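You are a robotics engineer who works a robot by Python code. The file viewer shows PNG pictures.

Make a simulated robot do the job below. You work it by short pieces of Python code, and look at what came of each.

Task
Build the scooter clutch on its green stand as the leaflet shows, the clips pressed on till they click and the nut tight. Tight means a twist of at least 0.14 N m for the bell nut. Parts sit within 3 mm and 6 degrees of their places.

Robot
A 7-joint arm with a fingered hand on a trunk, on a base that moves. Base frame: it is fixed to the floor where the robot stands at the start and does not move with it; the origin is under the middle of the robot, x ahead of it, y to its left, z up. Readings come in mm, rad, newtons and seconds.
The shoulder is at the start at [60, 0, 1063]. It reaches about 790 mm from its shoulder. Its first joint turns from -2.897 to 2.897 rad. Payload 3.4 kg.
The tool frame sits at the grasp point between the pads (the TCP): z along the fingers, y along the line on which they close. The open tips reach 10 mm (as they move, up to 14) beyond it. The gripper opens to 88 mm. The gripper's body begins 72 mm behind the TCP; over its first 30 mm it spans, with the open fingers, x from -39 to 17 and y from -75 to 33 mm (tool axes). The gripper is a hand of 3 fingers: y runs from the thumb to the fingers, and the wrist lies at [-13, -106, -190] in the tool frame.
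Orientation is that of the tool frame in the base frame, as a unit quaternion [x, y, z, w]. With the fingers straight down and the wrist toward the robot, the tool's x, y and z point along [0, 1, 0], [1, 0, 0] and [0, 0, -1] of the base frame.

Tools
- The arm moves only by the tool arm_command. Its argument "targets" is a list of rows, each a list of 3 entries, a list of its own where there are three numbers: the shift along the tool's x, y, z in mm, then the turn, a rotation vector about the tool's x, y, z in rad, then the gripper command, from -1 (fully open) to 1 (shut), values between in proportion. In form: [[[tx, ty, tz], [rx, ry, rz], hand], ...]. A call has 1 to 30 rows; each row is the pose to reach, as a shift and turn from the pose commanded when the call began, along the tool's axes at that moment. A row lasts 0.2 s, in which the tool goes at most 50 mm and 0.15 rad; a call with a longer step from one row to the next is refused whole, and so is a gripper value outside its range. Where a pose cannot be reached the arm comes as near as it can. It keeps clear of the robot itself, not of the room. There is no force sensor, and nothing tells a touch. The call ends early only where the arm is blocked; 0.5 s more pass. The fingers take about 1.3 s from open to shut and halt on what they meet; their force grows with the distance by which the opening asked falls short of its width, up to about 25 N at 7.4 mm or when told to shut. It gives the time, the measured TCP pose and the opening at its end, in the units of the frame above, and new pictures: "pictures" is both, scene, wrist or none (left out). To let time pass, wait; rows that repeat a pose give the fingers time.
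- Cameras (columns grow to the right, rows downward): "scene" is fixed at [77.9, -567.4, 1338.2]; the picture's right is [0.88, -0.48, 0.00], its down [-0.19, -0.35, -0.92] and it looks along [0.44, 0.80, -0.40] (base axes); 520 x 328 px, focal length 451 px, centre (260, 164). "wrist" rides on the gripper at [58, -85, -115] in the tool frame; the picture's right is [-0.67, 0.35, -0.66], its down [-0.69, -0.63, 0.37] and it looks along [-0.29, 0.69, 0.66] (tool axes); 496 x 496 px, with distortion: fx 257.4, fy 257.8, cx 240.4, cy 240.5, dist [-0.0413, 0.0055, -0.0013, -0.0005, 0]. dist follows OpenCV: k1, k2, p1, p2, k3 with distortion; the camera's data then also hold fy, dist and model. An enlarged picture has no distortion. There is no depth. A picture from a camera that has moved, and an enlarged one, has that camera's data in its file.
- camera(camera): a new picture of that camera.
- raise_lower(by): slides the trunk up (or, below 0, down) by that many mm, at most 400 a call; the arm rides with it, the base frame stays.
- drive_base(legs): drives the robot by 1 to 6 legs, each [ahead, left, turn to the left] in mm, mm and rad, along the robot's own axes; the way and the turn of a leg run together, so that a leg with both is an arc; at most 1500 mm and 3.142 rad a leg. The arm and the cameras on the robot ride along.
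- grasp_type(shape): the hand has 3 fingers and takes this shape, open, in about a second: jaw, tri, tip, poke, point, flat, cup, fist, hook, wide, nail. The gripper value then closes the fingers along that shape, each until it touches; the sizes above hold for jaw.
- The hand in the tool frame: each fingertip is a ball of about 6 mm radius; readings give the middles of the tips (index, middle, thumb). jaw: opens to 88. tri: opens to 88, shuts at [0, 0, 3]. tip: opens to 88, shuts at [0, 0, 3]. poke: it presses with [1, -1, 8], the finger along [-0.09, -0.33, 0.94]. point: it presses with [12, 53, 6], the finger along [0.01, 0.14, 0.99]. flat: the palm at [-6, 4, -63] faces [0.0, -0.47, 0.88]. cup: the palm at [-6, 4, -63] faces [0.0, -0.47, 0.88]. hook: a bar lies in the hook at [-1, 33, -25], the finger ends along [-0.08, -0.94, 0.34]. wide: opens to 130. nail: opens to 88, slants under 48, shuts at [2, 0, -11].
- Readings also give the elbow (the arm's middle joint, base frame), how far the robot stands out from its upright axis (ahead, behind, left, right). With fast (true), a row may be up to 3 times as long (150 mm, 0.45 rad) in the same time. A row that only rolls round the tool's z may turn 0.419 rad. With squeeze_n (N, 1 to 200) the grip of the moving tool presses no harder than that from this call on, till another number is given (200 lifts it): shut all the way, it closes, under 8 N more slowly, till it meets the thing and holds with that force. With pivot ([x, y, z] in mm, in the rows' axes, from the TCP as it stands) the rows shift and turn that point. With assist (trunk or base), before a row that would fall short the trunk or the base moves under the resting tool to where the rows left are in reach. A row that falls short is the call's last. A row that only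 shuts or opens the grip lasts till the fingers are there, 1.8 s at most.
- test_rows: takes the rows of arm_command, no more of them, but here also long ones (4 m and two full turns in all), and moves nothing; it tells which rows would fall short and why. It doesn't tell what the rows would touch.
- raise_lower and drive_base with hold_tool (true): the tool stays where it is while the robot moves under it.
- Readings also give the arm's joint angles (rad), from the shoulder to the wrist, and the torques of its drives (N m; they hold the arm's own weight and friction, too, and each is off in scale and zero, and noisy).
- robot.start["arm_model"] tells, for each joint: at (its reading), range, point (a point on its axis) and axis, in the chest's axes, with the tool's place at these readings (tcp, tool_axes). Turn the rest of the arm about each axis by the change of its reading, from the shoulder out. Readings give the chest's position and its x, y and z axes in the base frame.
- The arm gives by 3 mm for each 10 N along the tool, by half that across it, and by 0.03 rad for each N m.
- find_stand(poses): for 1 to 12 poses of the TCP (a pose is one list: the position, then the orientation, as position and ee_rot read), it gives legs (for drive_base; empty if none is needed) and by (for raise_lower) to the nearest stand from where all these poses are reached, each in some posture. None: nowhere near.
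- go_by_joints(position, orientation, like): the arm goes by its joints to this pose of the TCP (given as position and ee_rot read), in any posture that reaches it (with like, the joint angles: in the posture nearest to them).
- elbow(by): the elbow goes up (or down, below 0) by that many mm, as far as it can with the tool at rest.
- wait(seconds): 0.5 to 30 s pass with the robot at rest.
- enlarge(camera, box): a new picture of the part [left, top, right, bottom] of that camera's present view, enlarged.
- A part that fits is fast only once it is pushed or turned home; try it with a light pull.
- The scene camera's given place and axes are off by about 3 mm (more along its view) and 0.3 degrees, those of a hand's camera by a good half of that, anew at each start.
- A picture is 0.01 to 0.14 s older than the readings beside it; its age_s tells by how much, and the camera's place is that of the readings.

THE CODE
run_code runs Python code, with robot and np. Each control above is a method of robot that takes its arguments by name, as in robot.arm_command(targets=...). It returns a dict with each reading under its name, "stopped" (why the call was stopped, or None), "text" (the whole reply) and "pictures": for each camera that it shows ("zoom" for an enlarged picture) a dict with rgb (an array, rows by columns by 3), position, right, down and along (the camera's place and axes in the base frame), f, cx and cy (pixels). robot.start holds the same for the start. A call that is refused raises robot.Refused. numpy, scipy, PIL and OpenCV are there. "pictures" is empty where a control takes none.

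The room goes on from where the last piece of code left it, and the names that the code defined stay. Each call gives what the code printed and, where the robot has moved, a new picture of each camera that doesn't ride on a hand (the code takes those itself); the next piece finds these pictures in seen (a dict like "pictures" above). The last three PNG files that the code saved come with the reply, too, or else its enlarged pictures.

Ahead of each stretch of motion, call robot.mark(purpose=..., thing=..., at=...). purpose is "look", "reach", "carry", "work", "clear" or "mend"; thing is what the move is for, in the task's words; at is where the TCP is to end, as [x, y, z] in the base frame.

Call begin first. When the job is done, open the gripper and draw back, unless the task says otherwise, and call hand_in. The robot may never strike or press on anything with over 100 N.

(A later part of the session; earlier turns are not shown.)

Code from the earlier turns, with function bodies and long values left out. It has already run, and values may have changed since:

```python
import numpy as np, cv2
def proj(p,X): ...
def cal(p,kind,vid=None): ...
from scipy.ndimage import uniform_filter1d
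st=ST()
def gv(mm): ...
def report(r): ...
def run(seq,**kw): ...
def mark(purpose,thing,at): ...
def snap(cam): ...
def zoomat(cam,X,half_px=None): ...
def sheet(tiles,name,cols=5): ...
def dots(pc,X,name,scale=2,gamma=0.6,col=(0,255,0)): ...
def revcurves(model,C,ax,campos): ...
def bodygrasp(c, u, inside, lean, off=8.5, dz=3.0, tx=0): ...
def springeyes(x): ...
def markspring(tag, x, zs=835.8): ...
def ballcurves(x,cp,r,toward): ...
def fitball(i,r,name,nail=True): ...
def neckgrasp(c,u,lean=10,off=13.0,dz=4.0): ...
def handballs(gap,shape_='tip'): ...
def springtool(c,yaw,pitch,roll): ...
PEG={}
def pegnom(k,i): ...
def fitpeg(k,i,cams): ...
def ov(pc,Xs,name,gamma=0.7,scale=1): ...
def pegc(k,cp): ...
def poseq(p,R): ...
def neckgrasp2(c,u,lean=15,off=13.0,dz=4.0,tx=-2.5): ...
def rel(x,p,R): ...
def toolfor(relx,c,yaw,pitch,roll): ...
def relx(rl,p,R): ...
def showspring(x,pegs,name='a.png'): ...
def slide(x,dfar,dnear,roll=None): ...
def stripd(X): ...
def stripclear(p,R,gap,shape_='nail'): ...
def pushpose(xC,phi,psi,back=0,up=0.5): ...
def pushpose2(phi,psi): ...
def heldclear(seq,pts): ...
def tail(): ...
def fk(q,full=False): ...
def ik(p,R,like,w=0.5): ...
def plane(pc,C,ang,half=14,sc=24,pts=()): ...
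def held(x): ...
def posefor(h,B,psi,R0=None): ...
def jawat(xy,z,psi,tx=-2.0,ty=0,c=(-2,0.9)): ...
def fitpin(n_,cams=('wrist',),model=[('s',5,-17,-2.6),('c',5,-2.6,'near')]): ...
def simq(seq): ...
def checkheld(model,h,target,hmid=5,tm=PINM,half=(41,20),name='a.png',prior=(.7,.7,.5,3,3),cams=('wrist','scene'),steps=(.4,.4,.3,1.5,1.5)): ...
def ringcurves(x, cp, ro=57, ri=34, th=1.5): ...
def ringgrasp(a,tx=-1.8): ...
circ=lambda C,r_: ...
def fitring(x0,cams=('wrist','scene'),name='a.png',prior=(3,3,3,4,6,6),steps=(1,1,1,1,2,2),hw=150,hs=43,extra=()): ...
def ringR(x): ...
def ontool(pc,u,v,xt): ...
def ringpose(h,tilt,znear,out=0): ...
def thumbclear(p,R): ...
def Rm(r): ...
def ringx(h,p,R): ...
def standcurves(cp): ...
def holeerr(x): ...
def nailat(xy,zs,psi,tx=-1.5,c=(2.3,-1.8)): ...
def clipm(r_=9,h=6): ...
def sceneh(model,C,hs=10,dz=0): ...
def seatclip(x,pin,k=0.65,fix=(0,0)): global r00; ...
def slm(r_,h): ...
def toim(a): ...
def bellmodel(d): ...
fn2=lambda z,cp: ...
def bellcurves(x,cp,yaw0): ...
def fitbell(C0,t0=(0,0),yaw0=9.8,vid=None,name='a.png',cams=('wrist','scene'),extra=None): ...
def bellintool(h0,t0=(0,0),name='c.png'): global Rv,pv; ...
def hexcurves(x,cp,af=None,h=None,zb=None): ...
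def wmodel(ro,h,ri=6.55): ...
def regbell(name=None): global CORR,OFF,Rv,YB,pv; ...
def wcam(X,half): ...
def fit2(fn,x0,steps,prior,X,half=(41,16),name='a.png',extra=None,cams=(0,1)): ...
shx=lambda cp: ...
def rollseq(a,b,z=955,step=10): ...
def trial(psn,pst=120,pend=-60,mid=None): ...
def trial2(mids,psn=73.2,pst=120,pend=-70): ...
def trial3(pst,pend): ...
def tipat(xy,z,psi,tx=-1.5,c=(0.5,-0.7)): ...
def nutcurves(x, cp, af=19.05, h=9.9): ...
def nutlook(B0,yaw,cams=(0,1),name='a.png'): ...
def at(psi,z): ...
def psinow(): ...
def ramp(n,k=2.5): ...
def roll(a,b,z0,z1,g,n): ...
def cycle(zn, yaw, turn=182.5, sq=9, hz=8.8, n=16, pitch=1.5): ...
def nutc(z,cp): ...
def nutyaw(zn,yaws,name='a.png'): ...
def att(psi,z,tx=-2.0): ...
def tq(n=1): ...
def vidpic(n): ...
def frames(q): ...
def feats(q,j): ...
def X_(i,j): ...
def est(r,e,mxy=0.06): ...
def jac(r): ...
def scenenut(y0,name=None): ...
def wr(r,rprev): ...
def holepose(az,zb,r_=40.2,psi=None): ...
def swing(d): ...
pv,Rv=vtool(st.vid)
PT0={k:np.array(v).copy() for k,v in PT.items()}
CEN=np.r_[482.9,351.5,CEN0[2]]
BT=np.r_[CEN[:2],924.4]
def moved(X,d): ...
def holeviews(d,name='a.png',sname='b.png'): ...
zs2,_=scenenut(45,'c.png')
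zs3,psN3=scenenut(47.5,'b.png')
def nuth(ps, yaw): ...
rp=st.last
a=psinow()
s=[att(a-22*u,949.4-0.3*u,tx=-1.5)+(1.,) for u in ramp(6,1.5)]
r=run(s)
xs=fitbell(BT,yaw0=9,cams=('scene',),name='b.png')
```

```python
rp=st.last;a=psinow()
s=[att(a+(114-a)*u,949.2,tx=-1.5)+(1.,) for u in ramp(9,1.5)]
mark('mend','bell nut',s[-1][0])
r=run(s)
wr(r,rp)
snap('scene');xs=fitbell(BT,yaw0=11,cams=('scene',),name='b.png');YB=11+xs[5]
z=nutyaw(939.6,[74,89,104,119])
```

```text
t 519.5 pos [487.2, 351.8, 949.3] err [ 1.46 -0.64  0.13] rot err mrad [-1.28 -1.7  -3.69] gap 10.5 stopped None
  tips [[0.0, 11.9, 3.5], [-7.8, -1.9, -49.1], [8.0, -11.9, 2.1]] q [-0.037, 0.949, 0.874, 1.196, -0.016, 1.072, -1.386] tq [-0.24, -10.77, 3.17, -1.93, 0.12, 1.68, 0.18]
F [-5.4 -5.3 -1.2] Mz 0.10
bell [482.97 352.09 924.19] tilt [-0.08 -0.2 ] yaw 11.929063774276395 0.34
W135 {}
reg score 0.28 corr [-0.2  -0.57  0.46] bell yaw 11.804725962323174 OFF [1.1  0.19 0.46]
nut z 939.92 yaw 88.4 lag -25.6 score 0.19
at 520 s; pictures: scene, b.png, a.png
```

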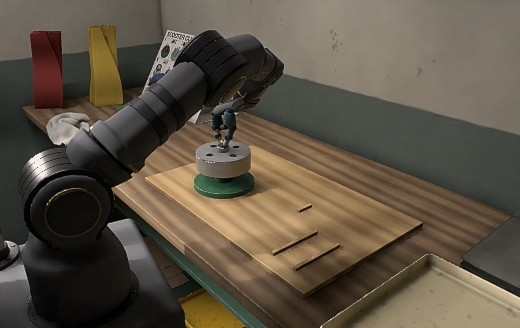

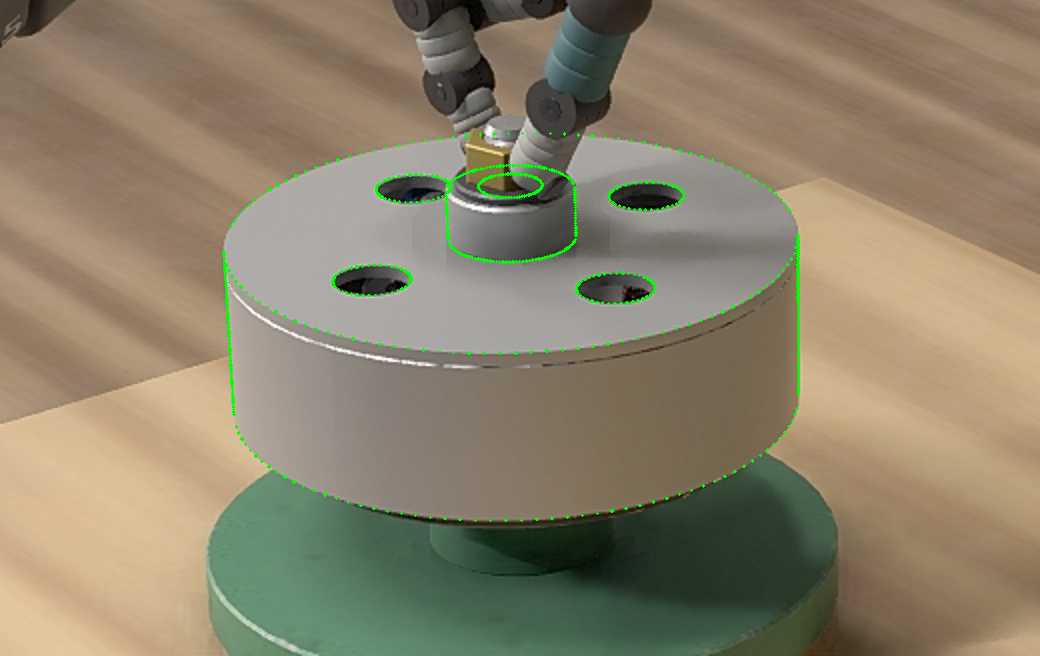

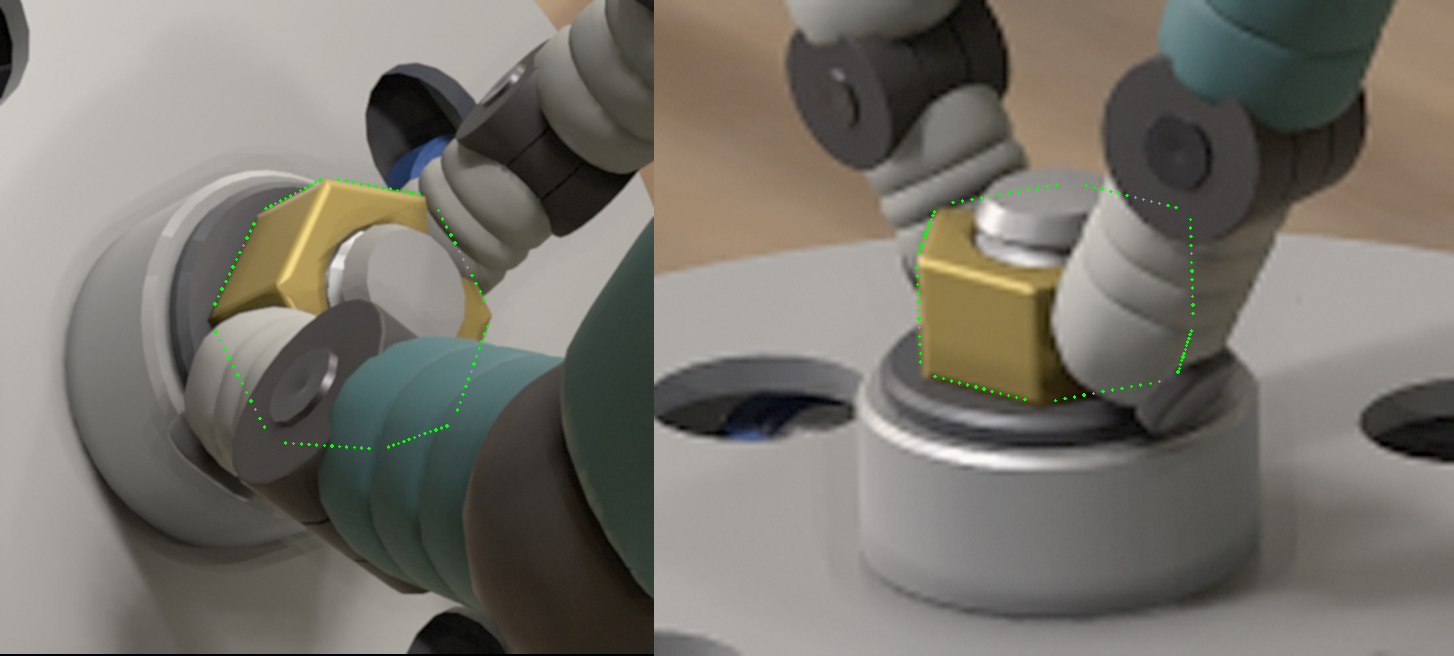

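```python
rp=st.last;a=psinow()
s=[(st.p,st.R,gv(41))]
for u,zz in zip(ramp(6,1.5),(949,947.5,944.5,940.5,937.6,936.8)): s.append(att(a+(78-a)*u,zz,tx=-1.5)+(gv(41),))
s+=[s[-1][:2]+(1.,)]*2+[att(78+11*u,936.8,tx=-1.5)+(1.,) for u in(0.25,0.7,1.0)]
mark('mend','bell',s[-1][0])
r=run(s,squeeze_n=12)
wr(r,rp)
snap('scene');xs=fitbell(BT,yaw0=17,cams=('scene',),name='b.png');YB=17+xs[5]
z=nutyaw(939.6,[74,89,104,119])
```

```text
t 525.1 pos [485.1, 350.0, 936.9] err [-0.28 -1.93  0.13] rot err mrad [-2.16  2.25 -0.52] gap 21.9 stopped None
  tips [[-2.1, 17.4, 3.1], [-7.8, -1.9, -49.1], [1.9, -16.7, 3.2]] q [0.028, 0.761, 0.813, 1.524, 0.065, 0.66, -1.075] tq [-0.28, -10.23, 4.26, -3.48, 0.41, 0.3, 0.01]
F [-2.1 -0.1  0.2] Mz 0.16
bell [483.07 352.6  923.75] tilt [ 0.03 -0.37] yaw 12.376812290486892 0.34
W136 {}
reg score 0.27 corr [-0.63 -0.38  1.87] bell yaw 12.486575989391564 OFF [ 0.2  -1.65  0.72]
nut z 939.99 yaw 96.8 lag 7.8 score 0.30
at 525 s; pictures: scene, b.png, a.png
```

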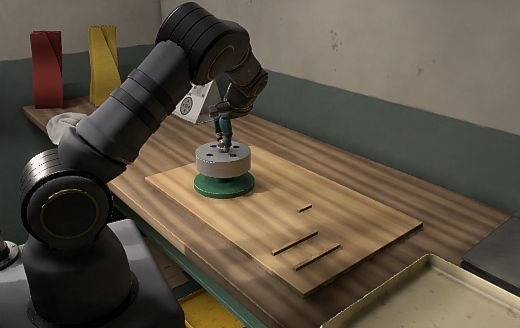

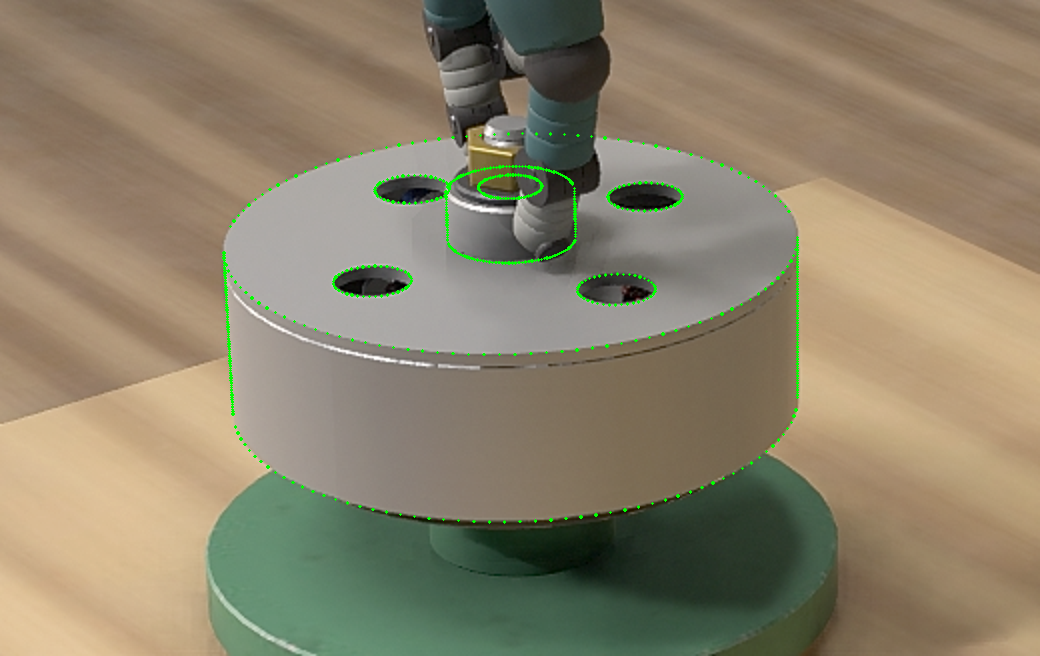

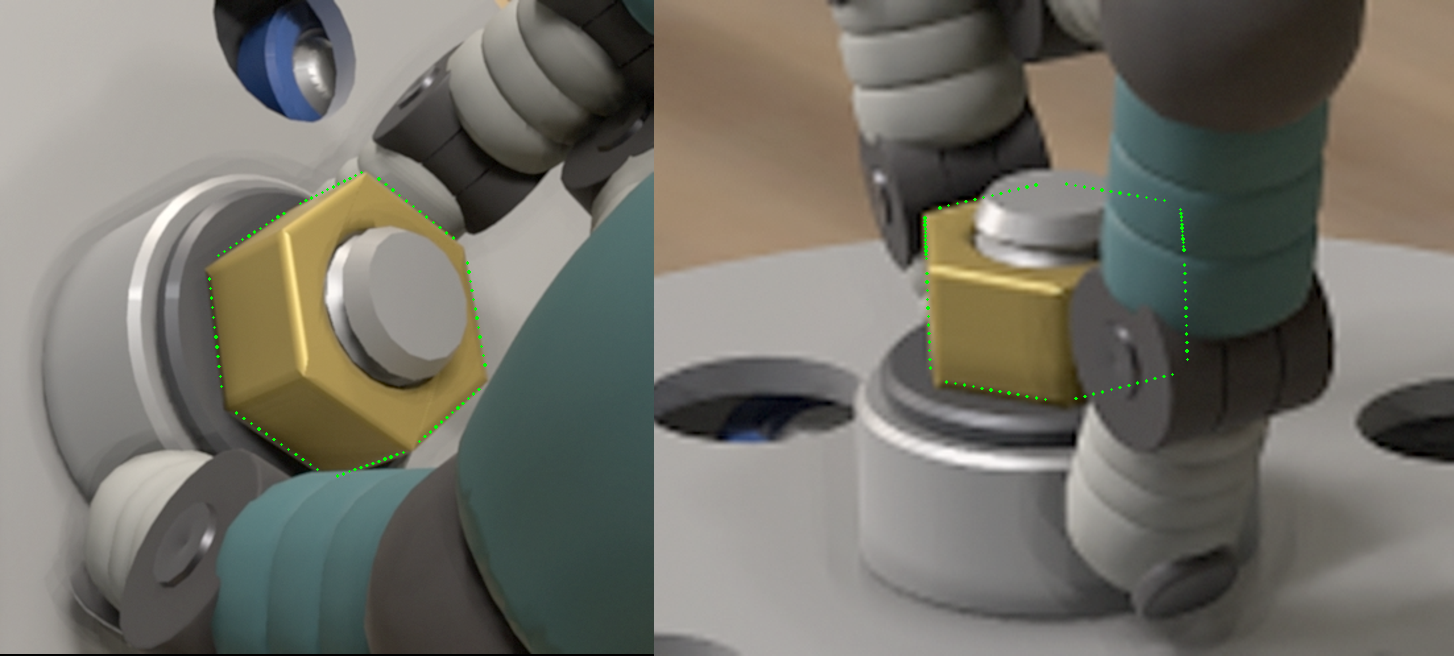

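```python
rp=st.last;a=psinow()
s=[att(a+20*u,936.8,tx=-1.5)+(1.,) for u in ramp(5,1.5)]
mark('mend','bell',s[-1][0])
r=run(s,squeeze_n=19)
wr(r,rp)
snap('scene');xs=fitbell(BT,yaw0=17,cams=('scene',),name='b.png');YB=17+xs[5]
z=nutyaw(939.6,[90,105,120,135])
```

```text
t 526.6 pos [485.0, 349.8, 937.7] err [-0.69 -2.53  0.93] rot err mrad [-4.37  2.97  2.03] gap 21.8 stopped None
  tips [[0.3, 16.7, 2.8], [-7.8, -1.9, -49.1], [1.9, -16.7, 3.2]] q [-0.012, 0.93, 0.866, 1.279, -0.009, 0.974, -1.335] tq [-0.13, -11.89, 4.13, -4.87, 0.3, -0.34, -0.08]
F [1.5 0.8 0.4] Mz 0.12
bell [482.74 351.4  924.21] tilt [-0.1  -0.15] yaw 29.56871401683146 0.32
W137 {}
reg score 0.27 corr [-1.54  1.54  0.11] bell yaw 29.626384526091588 OFF [-1.24 -0.76  0.63]
nut z 940.08 yaw 113.2 lag 4.2 score 0.35
at 527 s; pictures: scene, b.png, a.png
```

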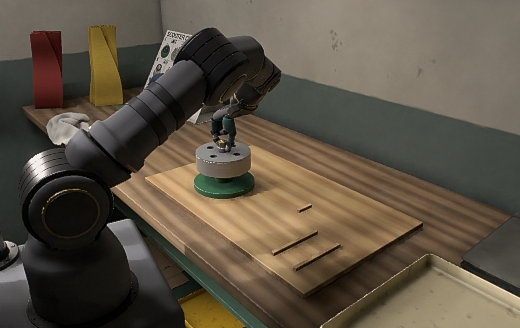

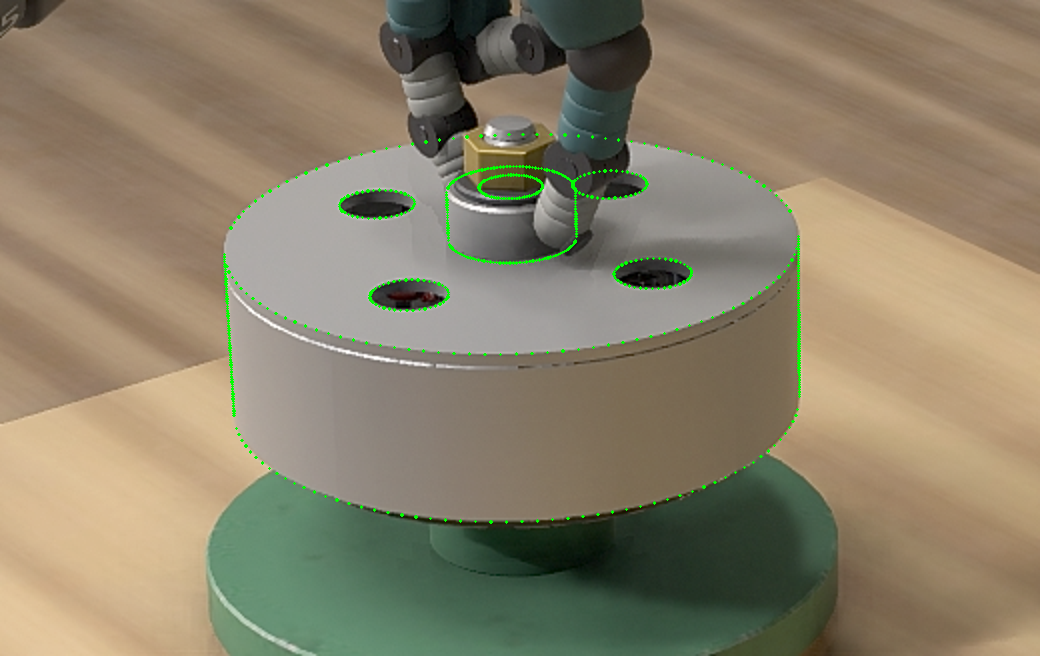

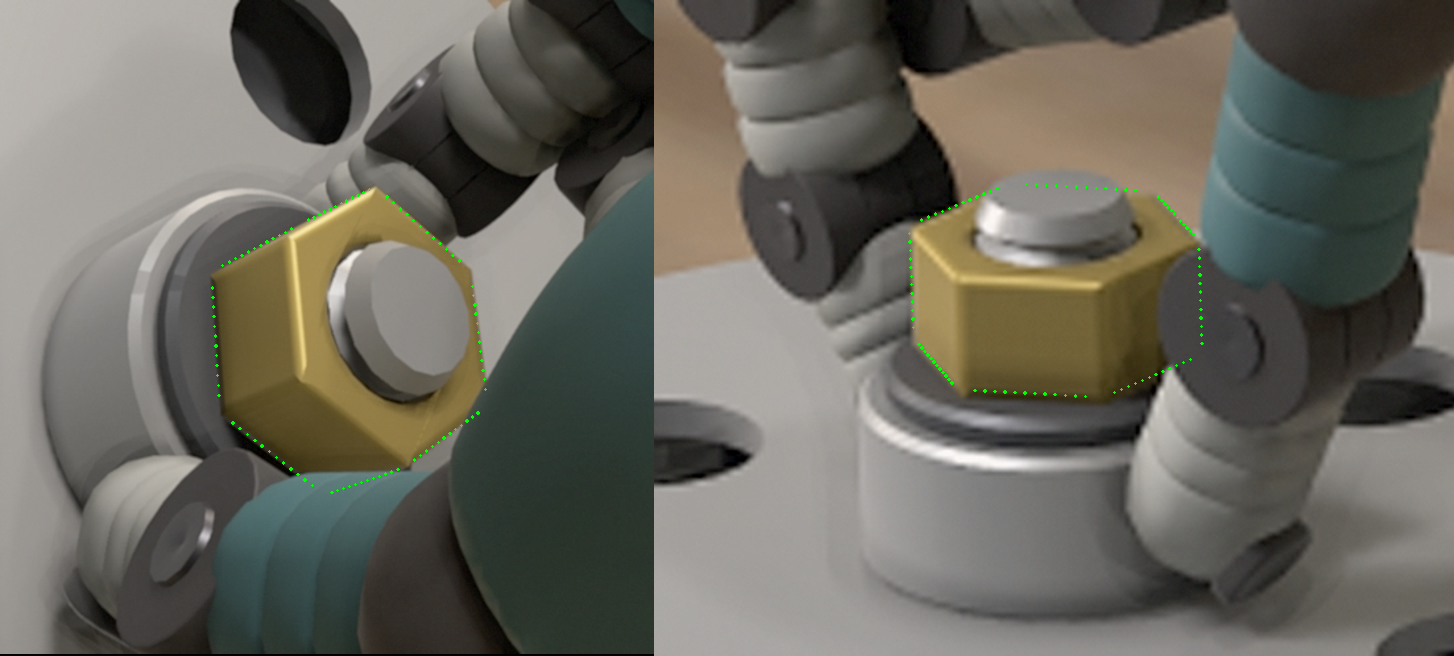

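```python
def holeviews(d,name='a.png'):
    T=[]
    for k in range(4):
        a=np.radians(YB+90*k);H=np.r_[CEN[:2]+39.3*np.array([np.cos(a),np.sin(a)]),924.4]
        pc=wcam(H,24);cp=np.array(pc['position'])
        X=np.concatenate([revcurves([('c',9,0,'all'),('c',2.4,0,'all')],moved(PT0[n],d),[0,0,1],cp)[0] for n in('pA','pB','pC')])
        Y=np.concatenate([revcurves([('c',1.6,0,'all')],moved(v+[0,0,9],d),[0,0,1],cp)[0] for v in PEG.values()])
        Z=np.concatenate([np.linspace(moved(PEG[k_,1]+[0,0,5],d),moved(PEG[k_,2]+[0,0,5],d),40) for k_ in'ABC'])
        T.append(ov(pc,[(X,(255,255,0)),(Y,(0,255,255)),(Z,(0,255,0))],None,gamma=.4,scale=0.95))
    sheet(T,name)
holeviews(3.0)
dots(cal(zoomat('scene',np.r_[482,351,885],52),'scene'),[],'c.png',scale=2.4)
```

```text
at 527 s; pictures: a.png, c.png
```

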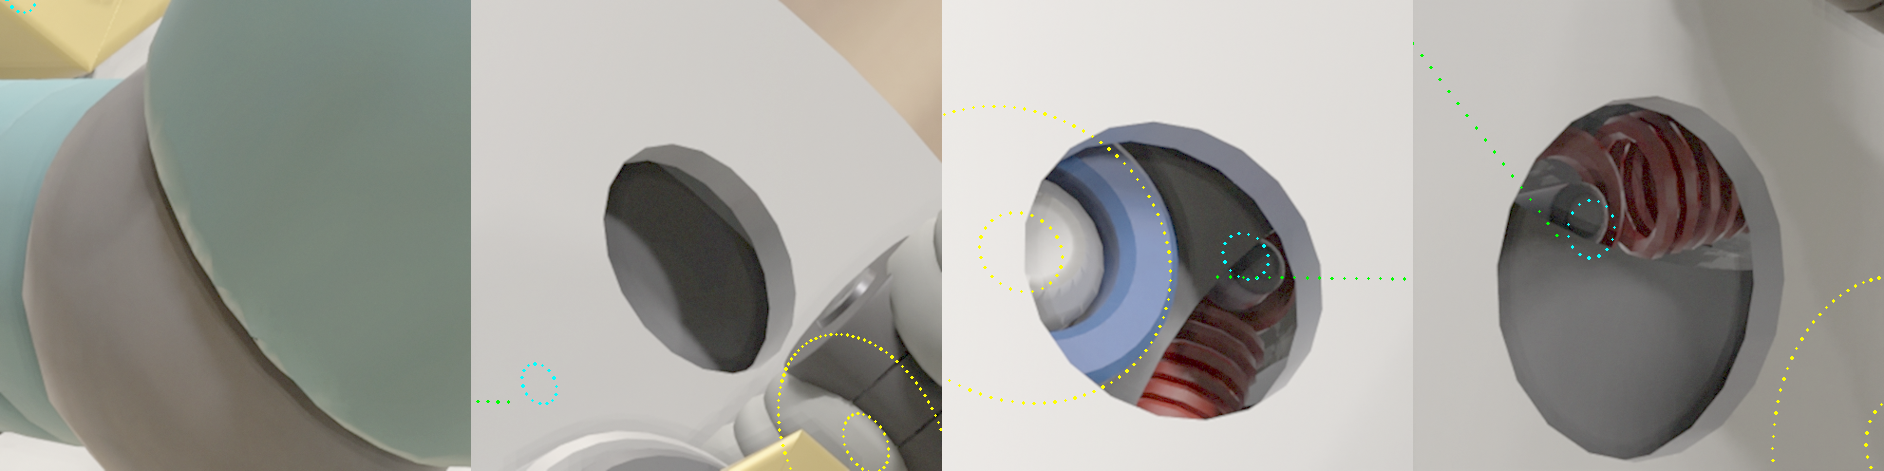

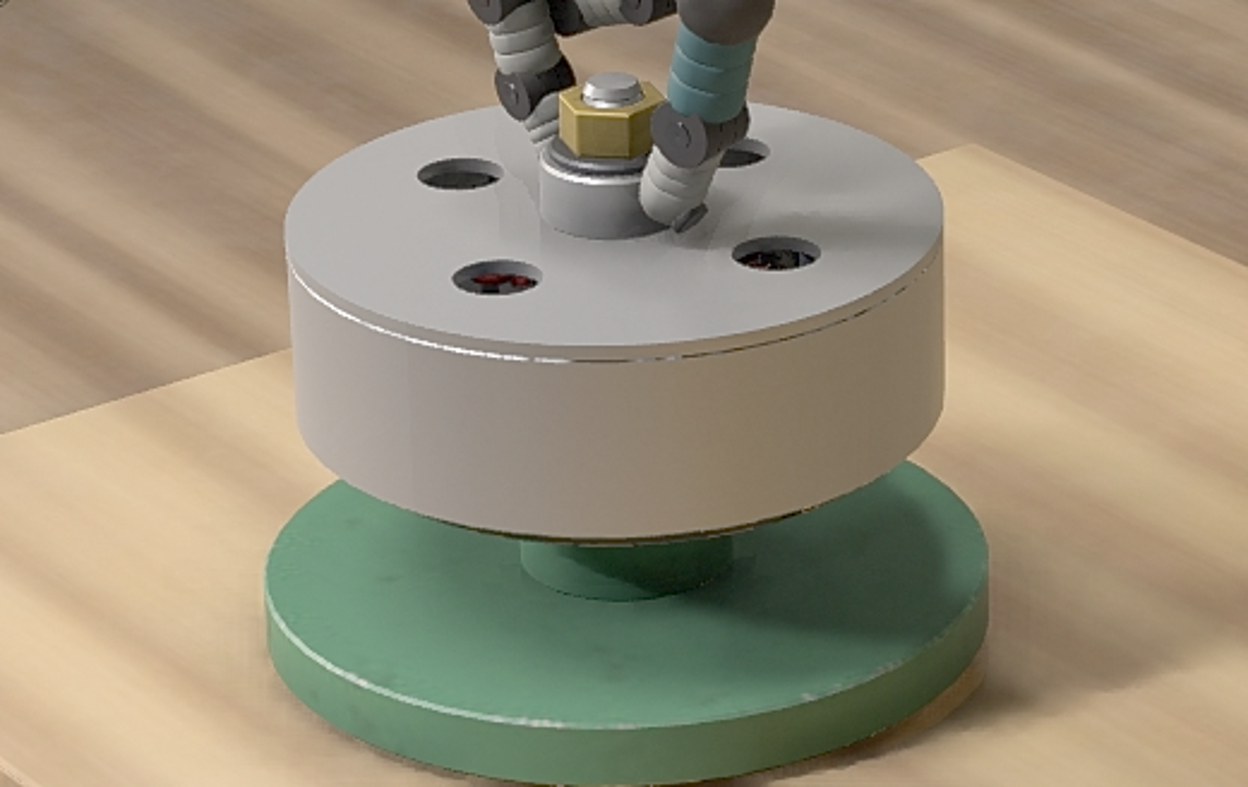

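```python
rp=st.last;a=psinow()
s=[(st.p,st.R,gv(38))]+[att(a+(113-a)*u,zz,tx=-1.5)+(g,) for u,zz,g in((0.4,942,gv(38)),(0.8,947.8,gv(36)),(1,949.2,gv(28)))]
s+=[s[-1][:2]+(1.,)]*2+[att(113-80*u,949.2-0.3*u,tx=-1.5)+(1.,) for u in ramp(12,1.5)]
mark('work','bell nut',s[-1][0])
r=run(s,squeeze_n=23)
wr(r,rp)
snap('scene');xs=fitbell(BT,yaw0=25,cams=('scene',),name='b.png');YB=25+xs[5]
z=nutyaw(939.6,[35,50,65,80])
```

```text
t 532.8 pos [482.5, 351.1, 950.2] err [-1.56 -0.49  1.33] rot err mrad [1.99 1.66 6.72] gap 13.3 stopped None
  tips [[2.6, 13.2, 3.3], [-7.8, -1.9, -49.1], [-4.7, -11.2, 1.9]] q [-0.876, 0.394, -0.138, 1.803, -0.208, 0.29, 0.365] tq [1.44, -9.9, -2.26, -4.66, -0.21, -0.12, 0.18]
F [ 1.7 -3.   0.4] Mz -0.27
bell [482.57 350.95 924.56] tilt [ 0.01 -0.15] yaw 28.327570777676467 0.35
W138 {}
reg score 0.26 corr [-0.59  0.91 -0.2 ] bell yaw 28.201074442603215 OFF [-0.98 -0.7   1.16]
nut z 940.16 yaw 63.9 lag -29.1 score 0.24
at 533 s; pictures: scene, b.png, a.png
```

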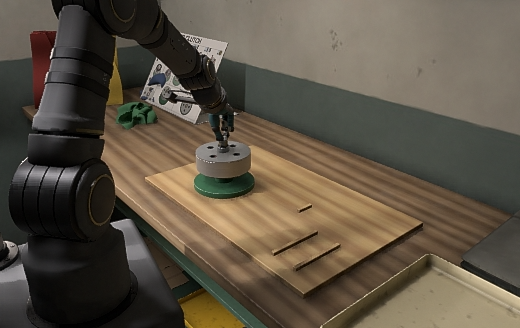

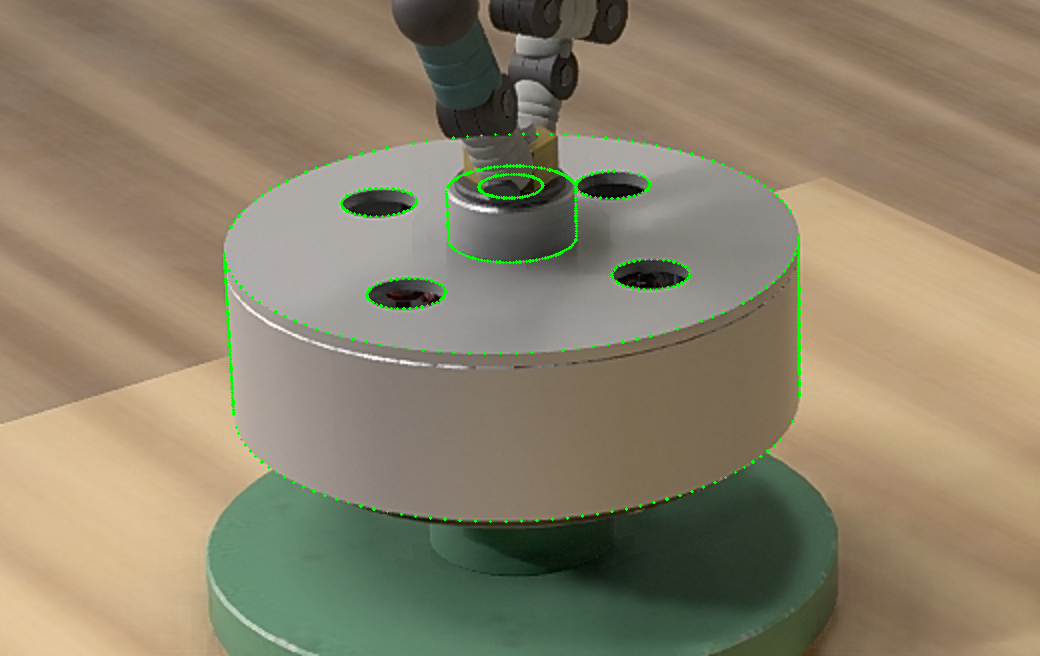

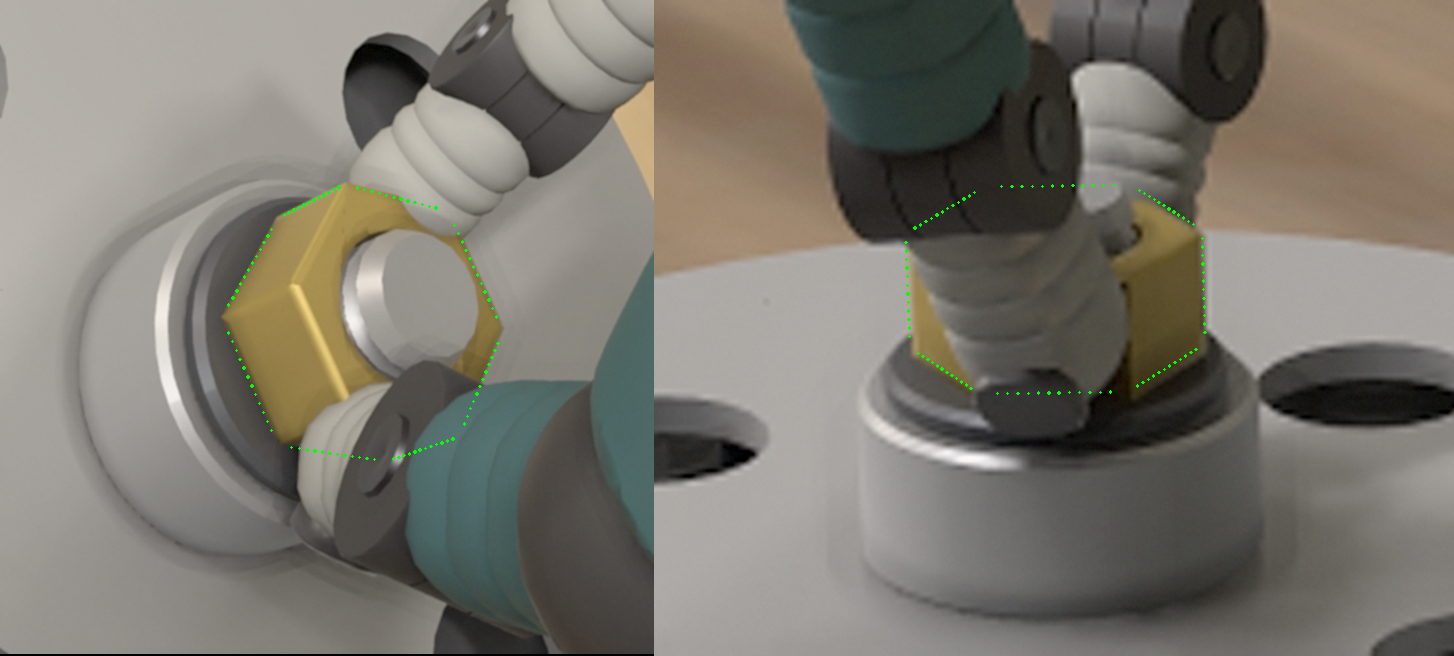

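```python
def tighten(d,n=5,zz=948.7,sq=25,yaws=None):
    global YB,z
    rp=st.last;a=psinow();z0=st.p[2]
    s=[att(a-d*u,zz,tx=-1.5)+(1.,) for u in ramp(n,1.5)]
    mark('work','bell nut',s[-1][0])
    r=run(s,squeeze_n=sq);wr(r,rp)
    snap('scene');xs=fitbell(BT,yaw0=YB-3,cams=('scene',),name='b.png');YB=YB-3+xs[5]
    z=nutyaw(939.6,[z[1]-k for k in(0,12,24,36,48)])
tighten(24)
```

```text
t 534.3 pos [484.9, 339.8, 949.9] err [  1.39 -12.05   1.23] rot err mrad [-12.02   1.12  -4.34] gap 12.7 stopped None
  tips [[1.1, 10.2, 2.0], [-7.8, -1.9, -49.1], [3.1, -9.5, 0.4]] q [-1.314, 0.496, -0.557, 1.742, -0.389, 0.487, 1.023] tq [-5.2, -11.4, 3.79, -10.22, 0.92, -3.28, 0.69]
clock: 534.3
position: [484.9, 339.8, 949.9]
ee_rot: [0.651, 0.759, 0.005, 0.012]
finger_gap: 12.7
shape: tip
fingertips: [[1.1, 10.2, 2.0], [-7.8, -1.9, -49.1], [3.1, -9.5, 0.4]]
joint angles: [-1.314, 0.496, -0.557, 1.742, -0.389, 0.487, 1.023]
joint torques: [-5.2, -11.4, 3.79, -10.22, 0.92, -3.28, 0.69]
elbow: [160.7, 137.5, 1278.1]
joints allow a turn about the tool's z of: [1.571, -2.443]
trunk travel left (down, up): [-536.0, 54.0]
robot x, y, heading: [47.7, -2.0, -0.003]
stands out: [474.0, 261.0, 403.0, 237.0]
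chest position: [44.1, -1.0, 1062.9]
chest axes: [[1.0, -0.0005, 0.0007], [0.0005, 1.0, 0.0009], [-0.0007, -0.0009, 1.0]]
F [ 0.  15.4  1. ] Mz -0.13
bell [482.66 351.1  924.38] tilt [-0.01 -0.29] yaw 28.31137118831396 0.34
W139 {}
reg score 0.26 corr [0.21 0.55 0.19] bell yaw 28.21818403431113 OFF [  0.74 -11.04   0.35]
nut z 940.15 yaw 48.9 lag -20.1 score 0.19
at 534 s; pictures: scene, b.png, a.png
```

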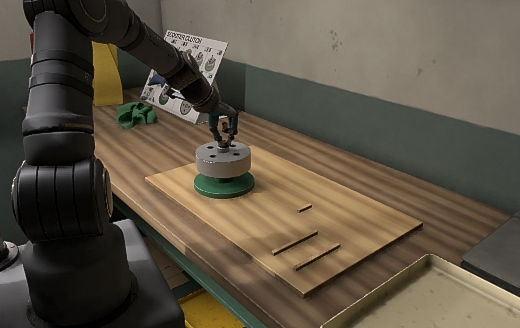

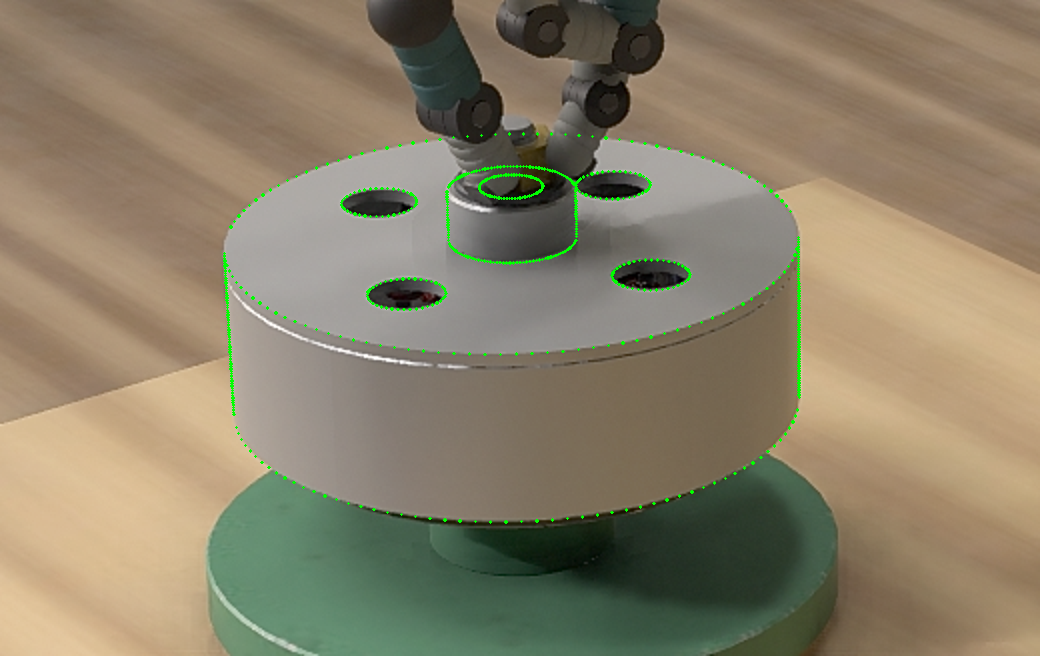

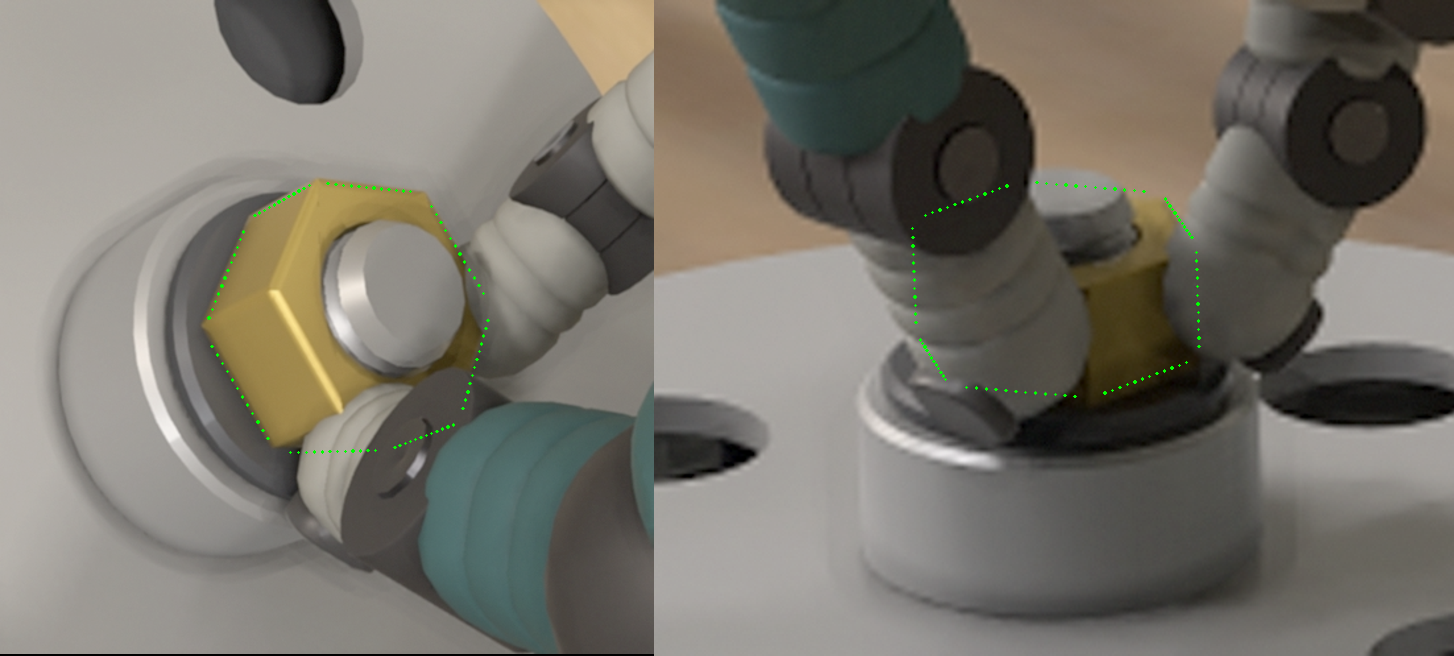

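```python
rp=st.last;a=psinow()
s=[(st.p,st.R,gv(36))]+[att(a+(33-a)*u,948.8,tx=-2.0)+(g,) for u,g in((0.3,gv(36)),(0.62,gv(36)),(0.9,gv(33)),(1,gv(28)))]
mark('work','bell nut',s[-1][0])
r=run(s)
wr(r,rp)
z=nutyaw(939.6,[38,48,58]);zs,_=scenenut(z[1])
print('nut in tool',Rv.T@(np.r_[CEN[:2],945]-pv))
```

```text
t 536.9 pos [483.9, 348.9, 948.1] err [-0.11 -2.66 -0.66] rot err mrad [-5.61  3.75  3.12] gap 27.6 stopped None
  tips [[2.0, 16.8, 3.1], [-7.0, -3.3, -39.5], [0.2, -17.2, 2.0]] q [-0.883, 0.396, -0.143, 1.805, -0.223, 0.288, 0.382] tq [0.4, -9.71, -0.04, -4.67, 0.06, -0.37, 0.04]
F [-0.4 -0.1 -0.2] Mz 0.00
W140 {}
reg score 0.26 corr [-1.44  0.69  1.56] bell yaw 28.159619666166833 OFF [-0.37 -1.23  0.73]
nut z 940.15 yaw 48.0 lag 15.0 score 0.25
scene nut [939.4   44.79   0.26] 0.15813328112149824
nut in tool [ 1.4  -0.09  4.49]
at 537 s; pictures: scene, a.png
```

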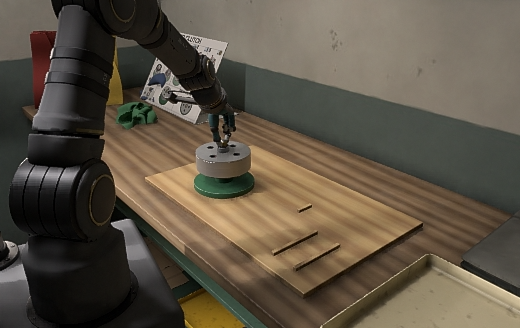

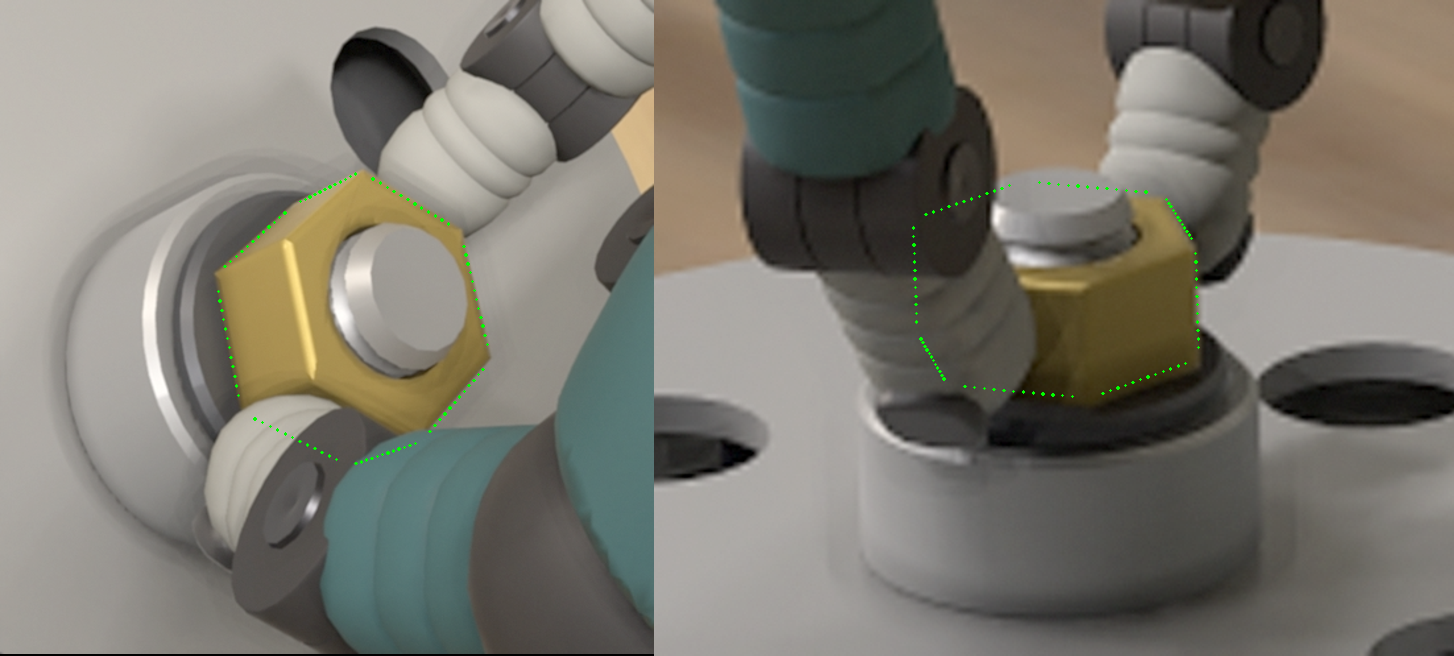

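```python
rp=st.last;a=psinow()
s=[(st.p,st.R,1.)]*3+[att(a-20*u,948.8,tx=-2.0)+(1.,) for u in ramp(5,1.5)]
mark('work','bell nut',s[-1][0])
r=run(s,squeeze_n=24);wr(r,rp)
snap('scene');xs=fitbell(BT,yaw0=24,cams=('scene',),name='b.png');YB=24+xs[5]
z=nutyaw(939.6,[48,38,28,18]);zs,_=scenenut(z[1])
```

```text
t 539.5 pos [482.8, 352.0, 949.2] err [-0.74  0.22  0.44] rot err mrad [ 1.79 -1.92  8.5 ] gap 13.1 stopped None
  tips [[2.2, 13.0, 3.4], [-6.8, -1.6, -49.6], [-4.9, -12.3, 1.6]] q [-1.279, 0.476, -0.517, 1.756, -0.386, 0.428, 0.953] tq [1.71, -9.31, -3.35, -3.81, -0.36, 0.82, 0.06]
F [-1.  -5.4  2. ] Mz -0.21
bell [482.4  350.57 924.64] tilt [ 0.07 -0.23] yaw 28.11371484353302 0.35
W141 {}
reg score 0.26 corr [-1.38  0.99 -0.49] bell yaw 28.074332659992542 OFF [-0.06  0.18  0.43]
nut z 939.58 yaw 47.2 lag -25.8 score 0.23
scene nut [939.44  45.31   0.33] 0.16679612209325284
at 539 s; pictures: scene, b.png, a.png
```

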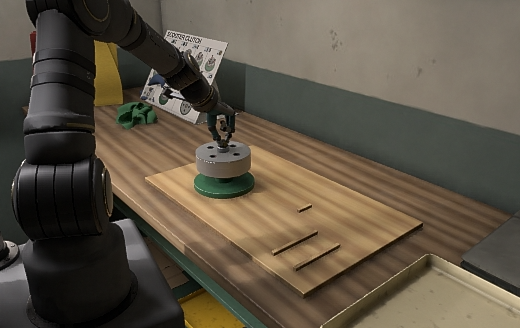

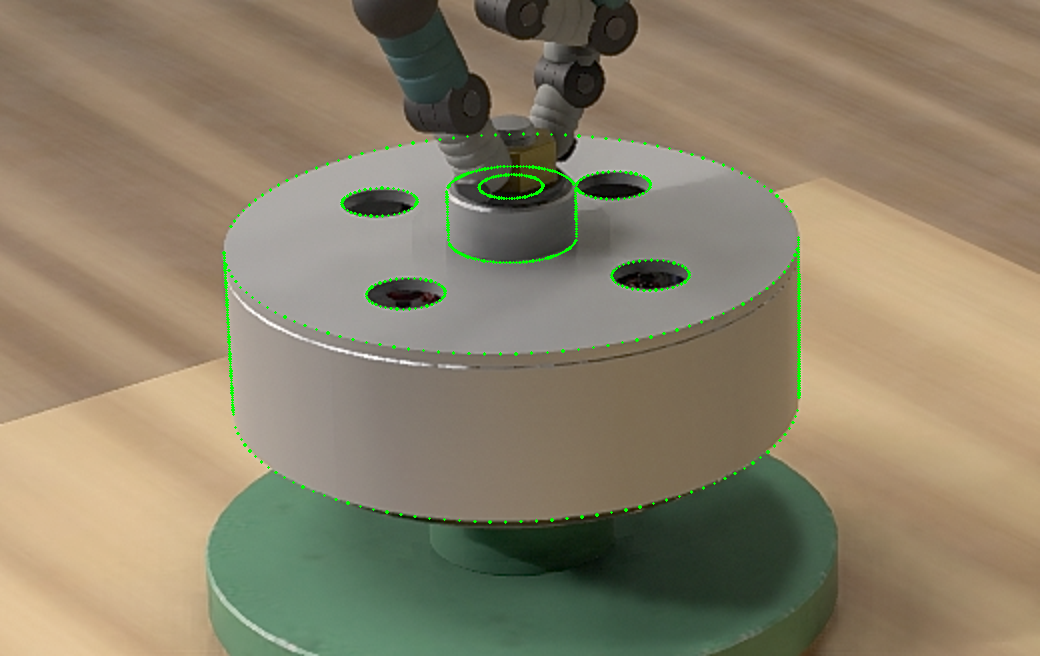

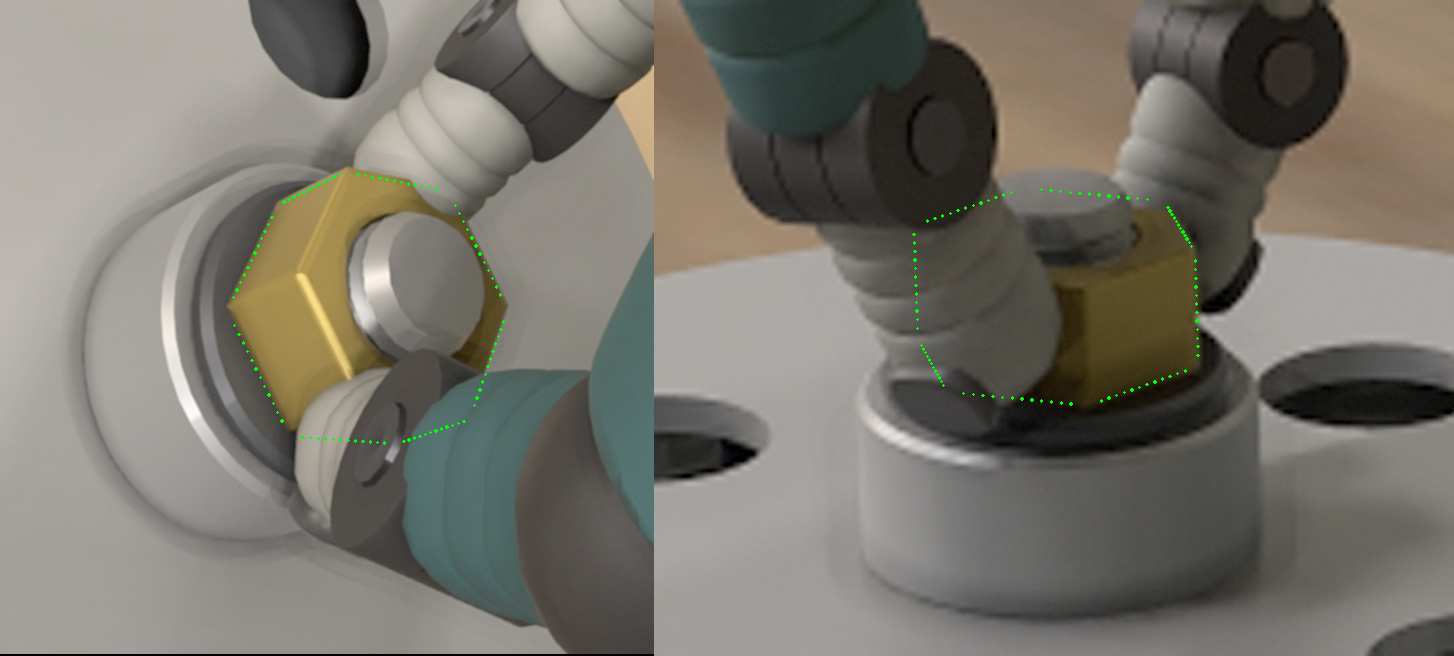

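```python
rp=st.log[-2][3]
r=robot.wait(seconds=1.5);st.last=r;report(r);wr(r,rp)
snap('scene');xs=fitbell(BT,yaw0=24,cams=('scene',),name='b.png');YB=24+xs[5]
z=nutyaw(939.6,[48,38,28,18])
```

```text
t 541.0 pos [484.8, 345.6, 948.3] err [ 1.26 -6.18 -0.46] rot err mrad [-7.09  2.81 -3.19] gap 11.0 stopped None
  tips [[-0.3, 9.9, 3.2], [-6.8, -1.6, -49.6], [-0.2, -11.1, 2.1]] q [-1.281, 0.476, -0.525, 1.759, -0.391, 0.435, 0.958] tq [-4.31, -10.71, 2.48, -7.62, 0.66, -2.12, 0.44]
F [-1.8  9.7  0.7] Mz -0.06
bell [482.63 351.   924.45] tilt [ 0.08 -0.22] yaw 28.153763522101237 0.34
W142 {}
reg score 0.26 corr [-1.26  0.02  1.26] bell yaw 28.18670399991729 OFF [ 1.71 -7.21  0.61]
nut z 939.86 yaw 45.8 lag -27.2 score 0.18
at 541 s; pictures: scene, b.png, a.png
```

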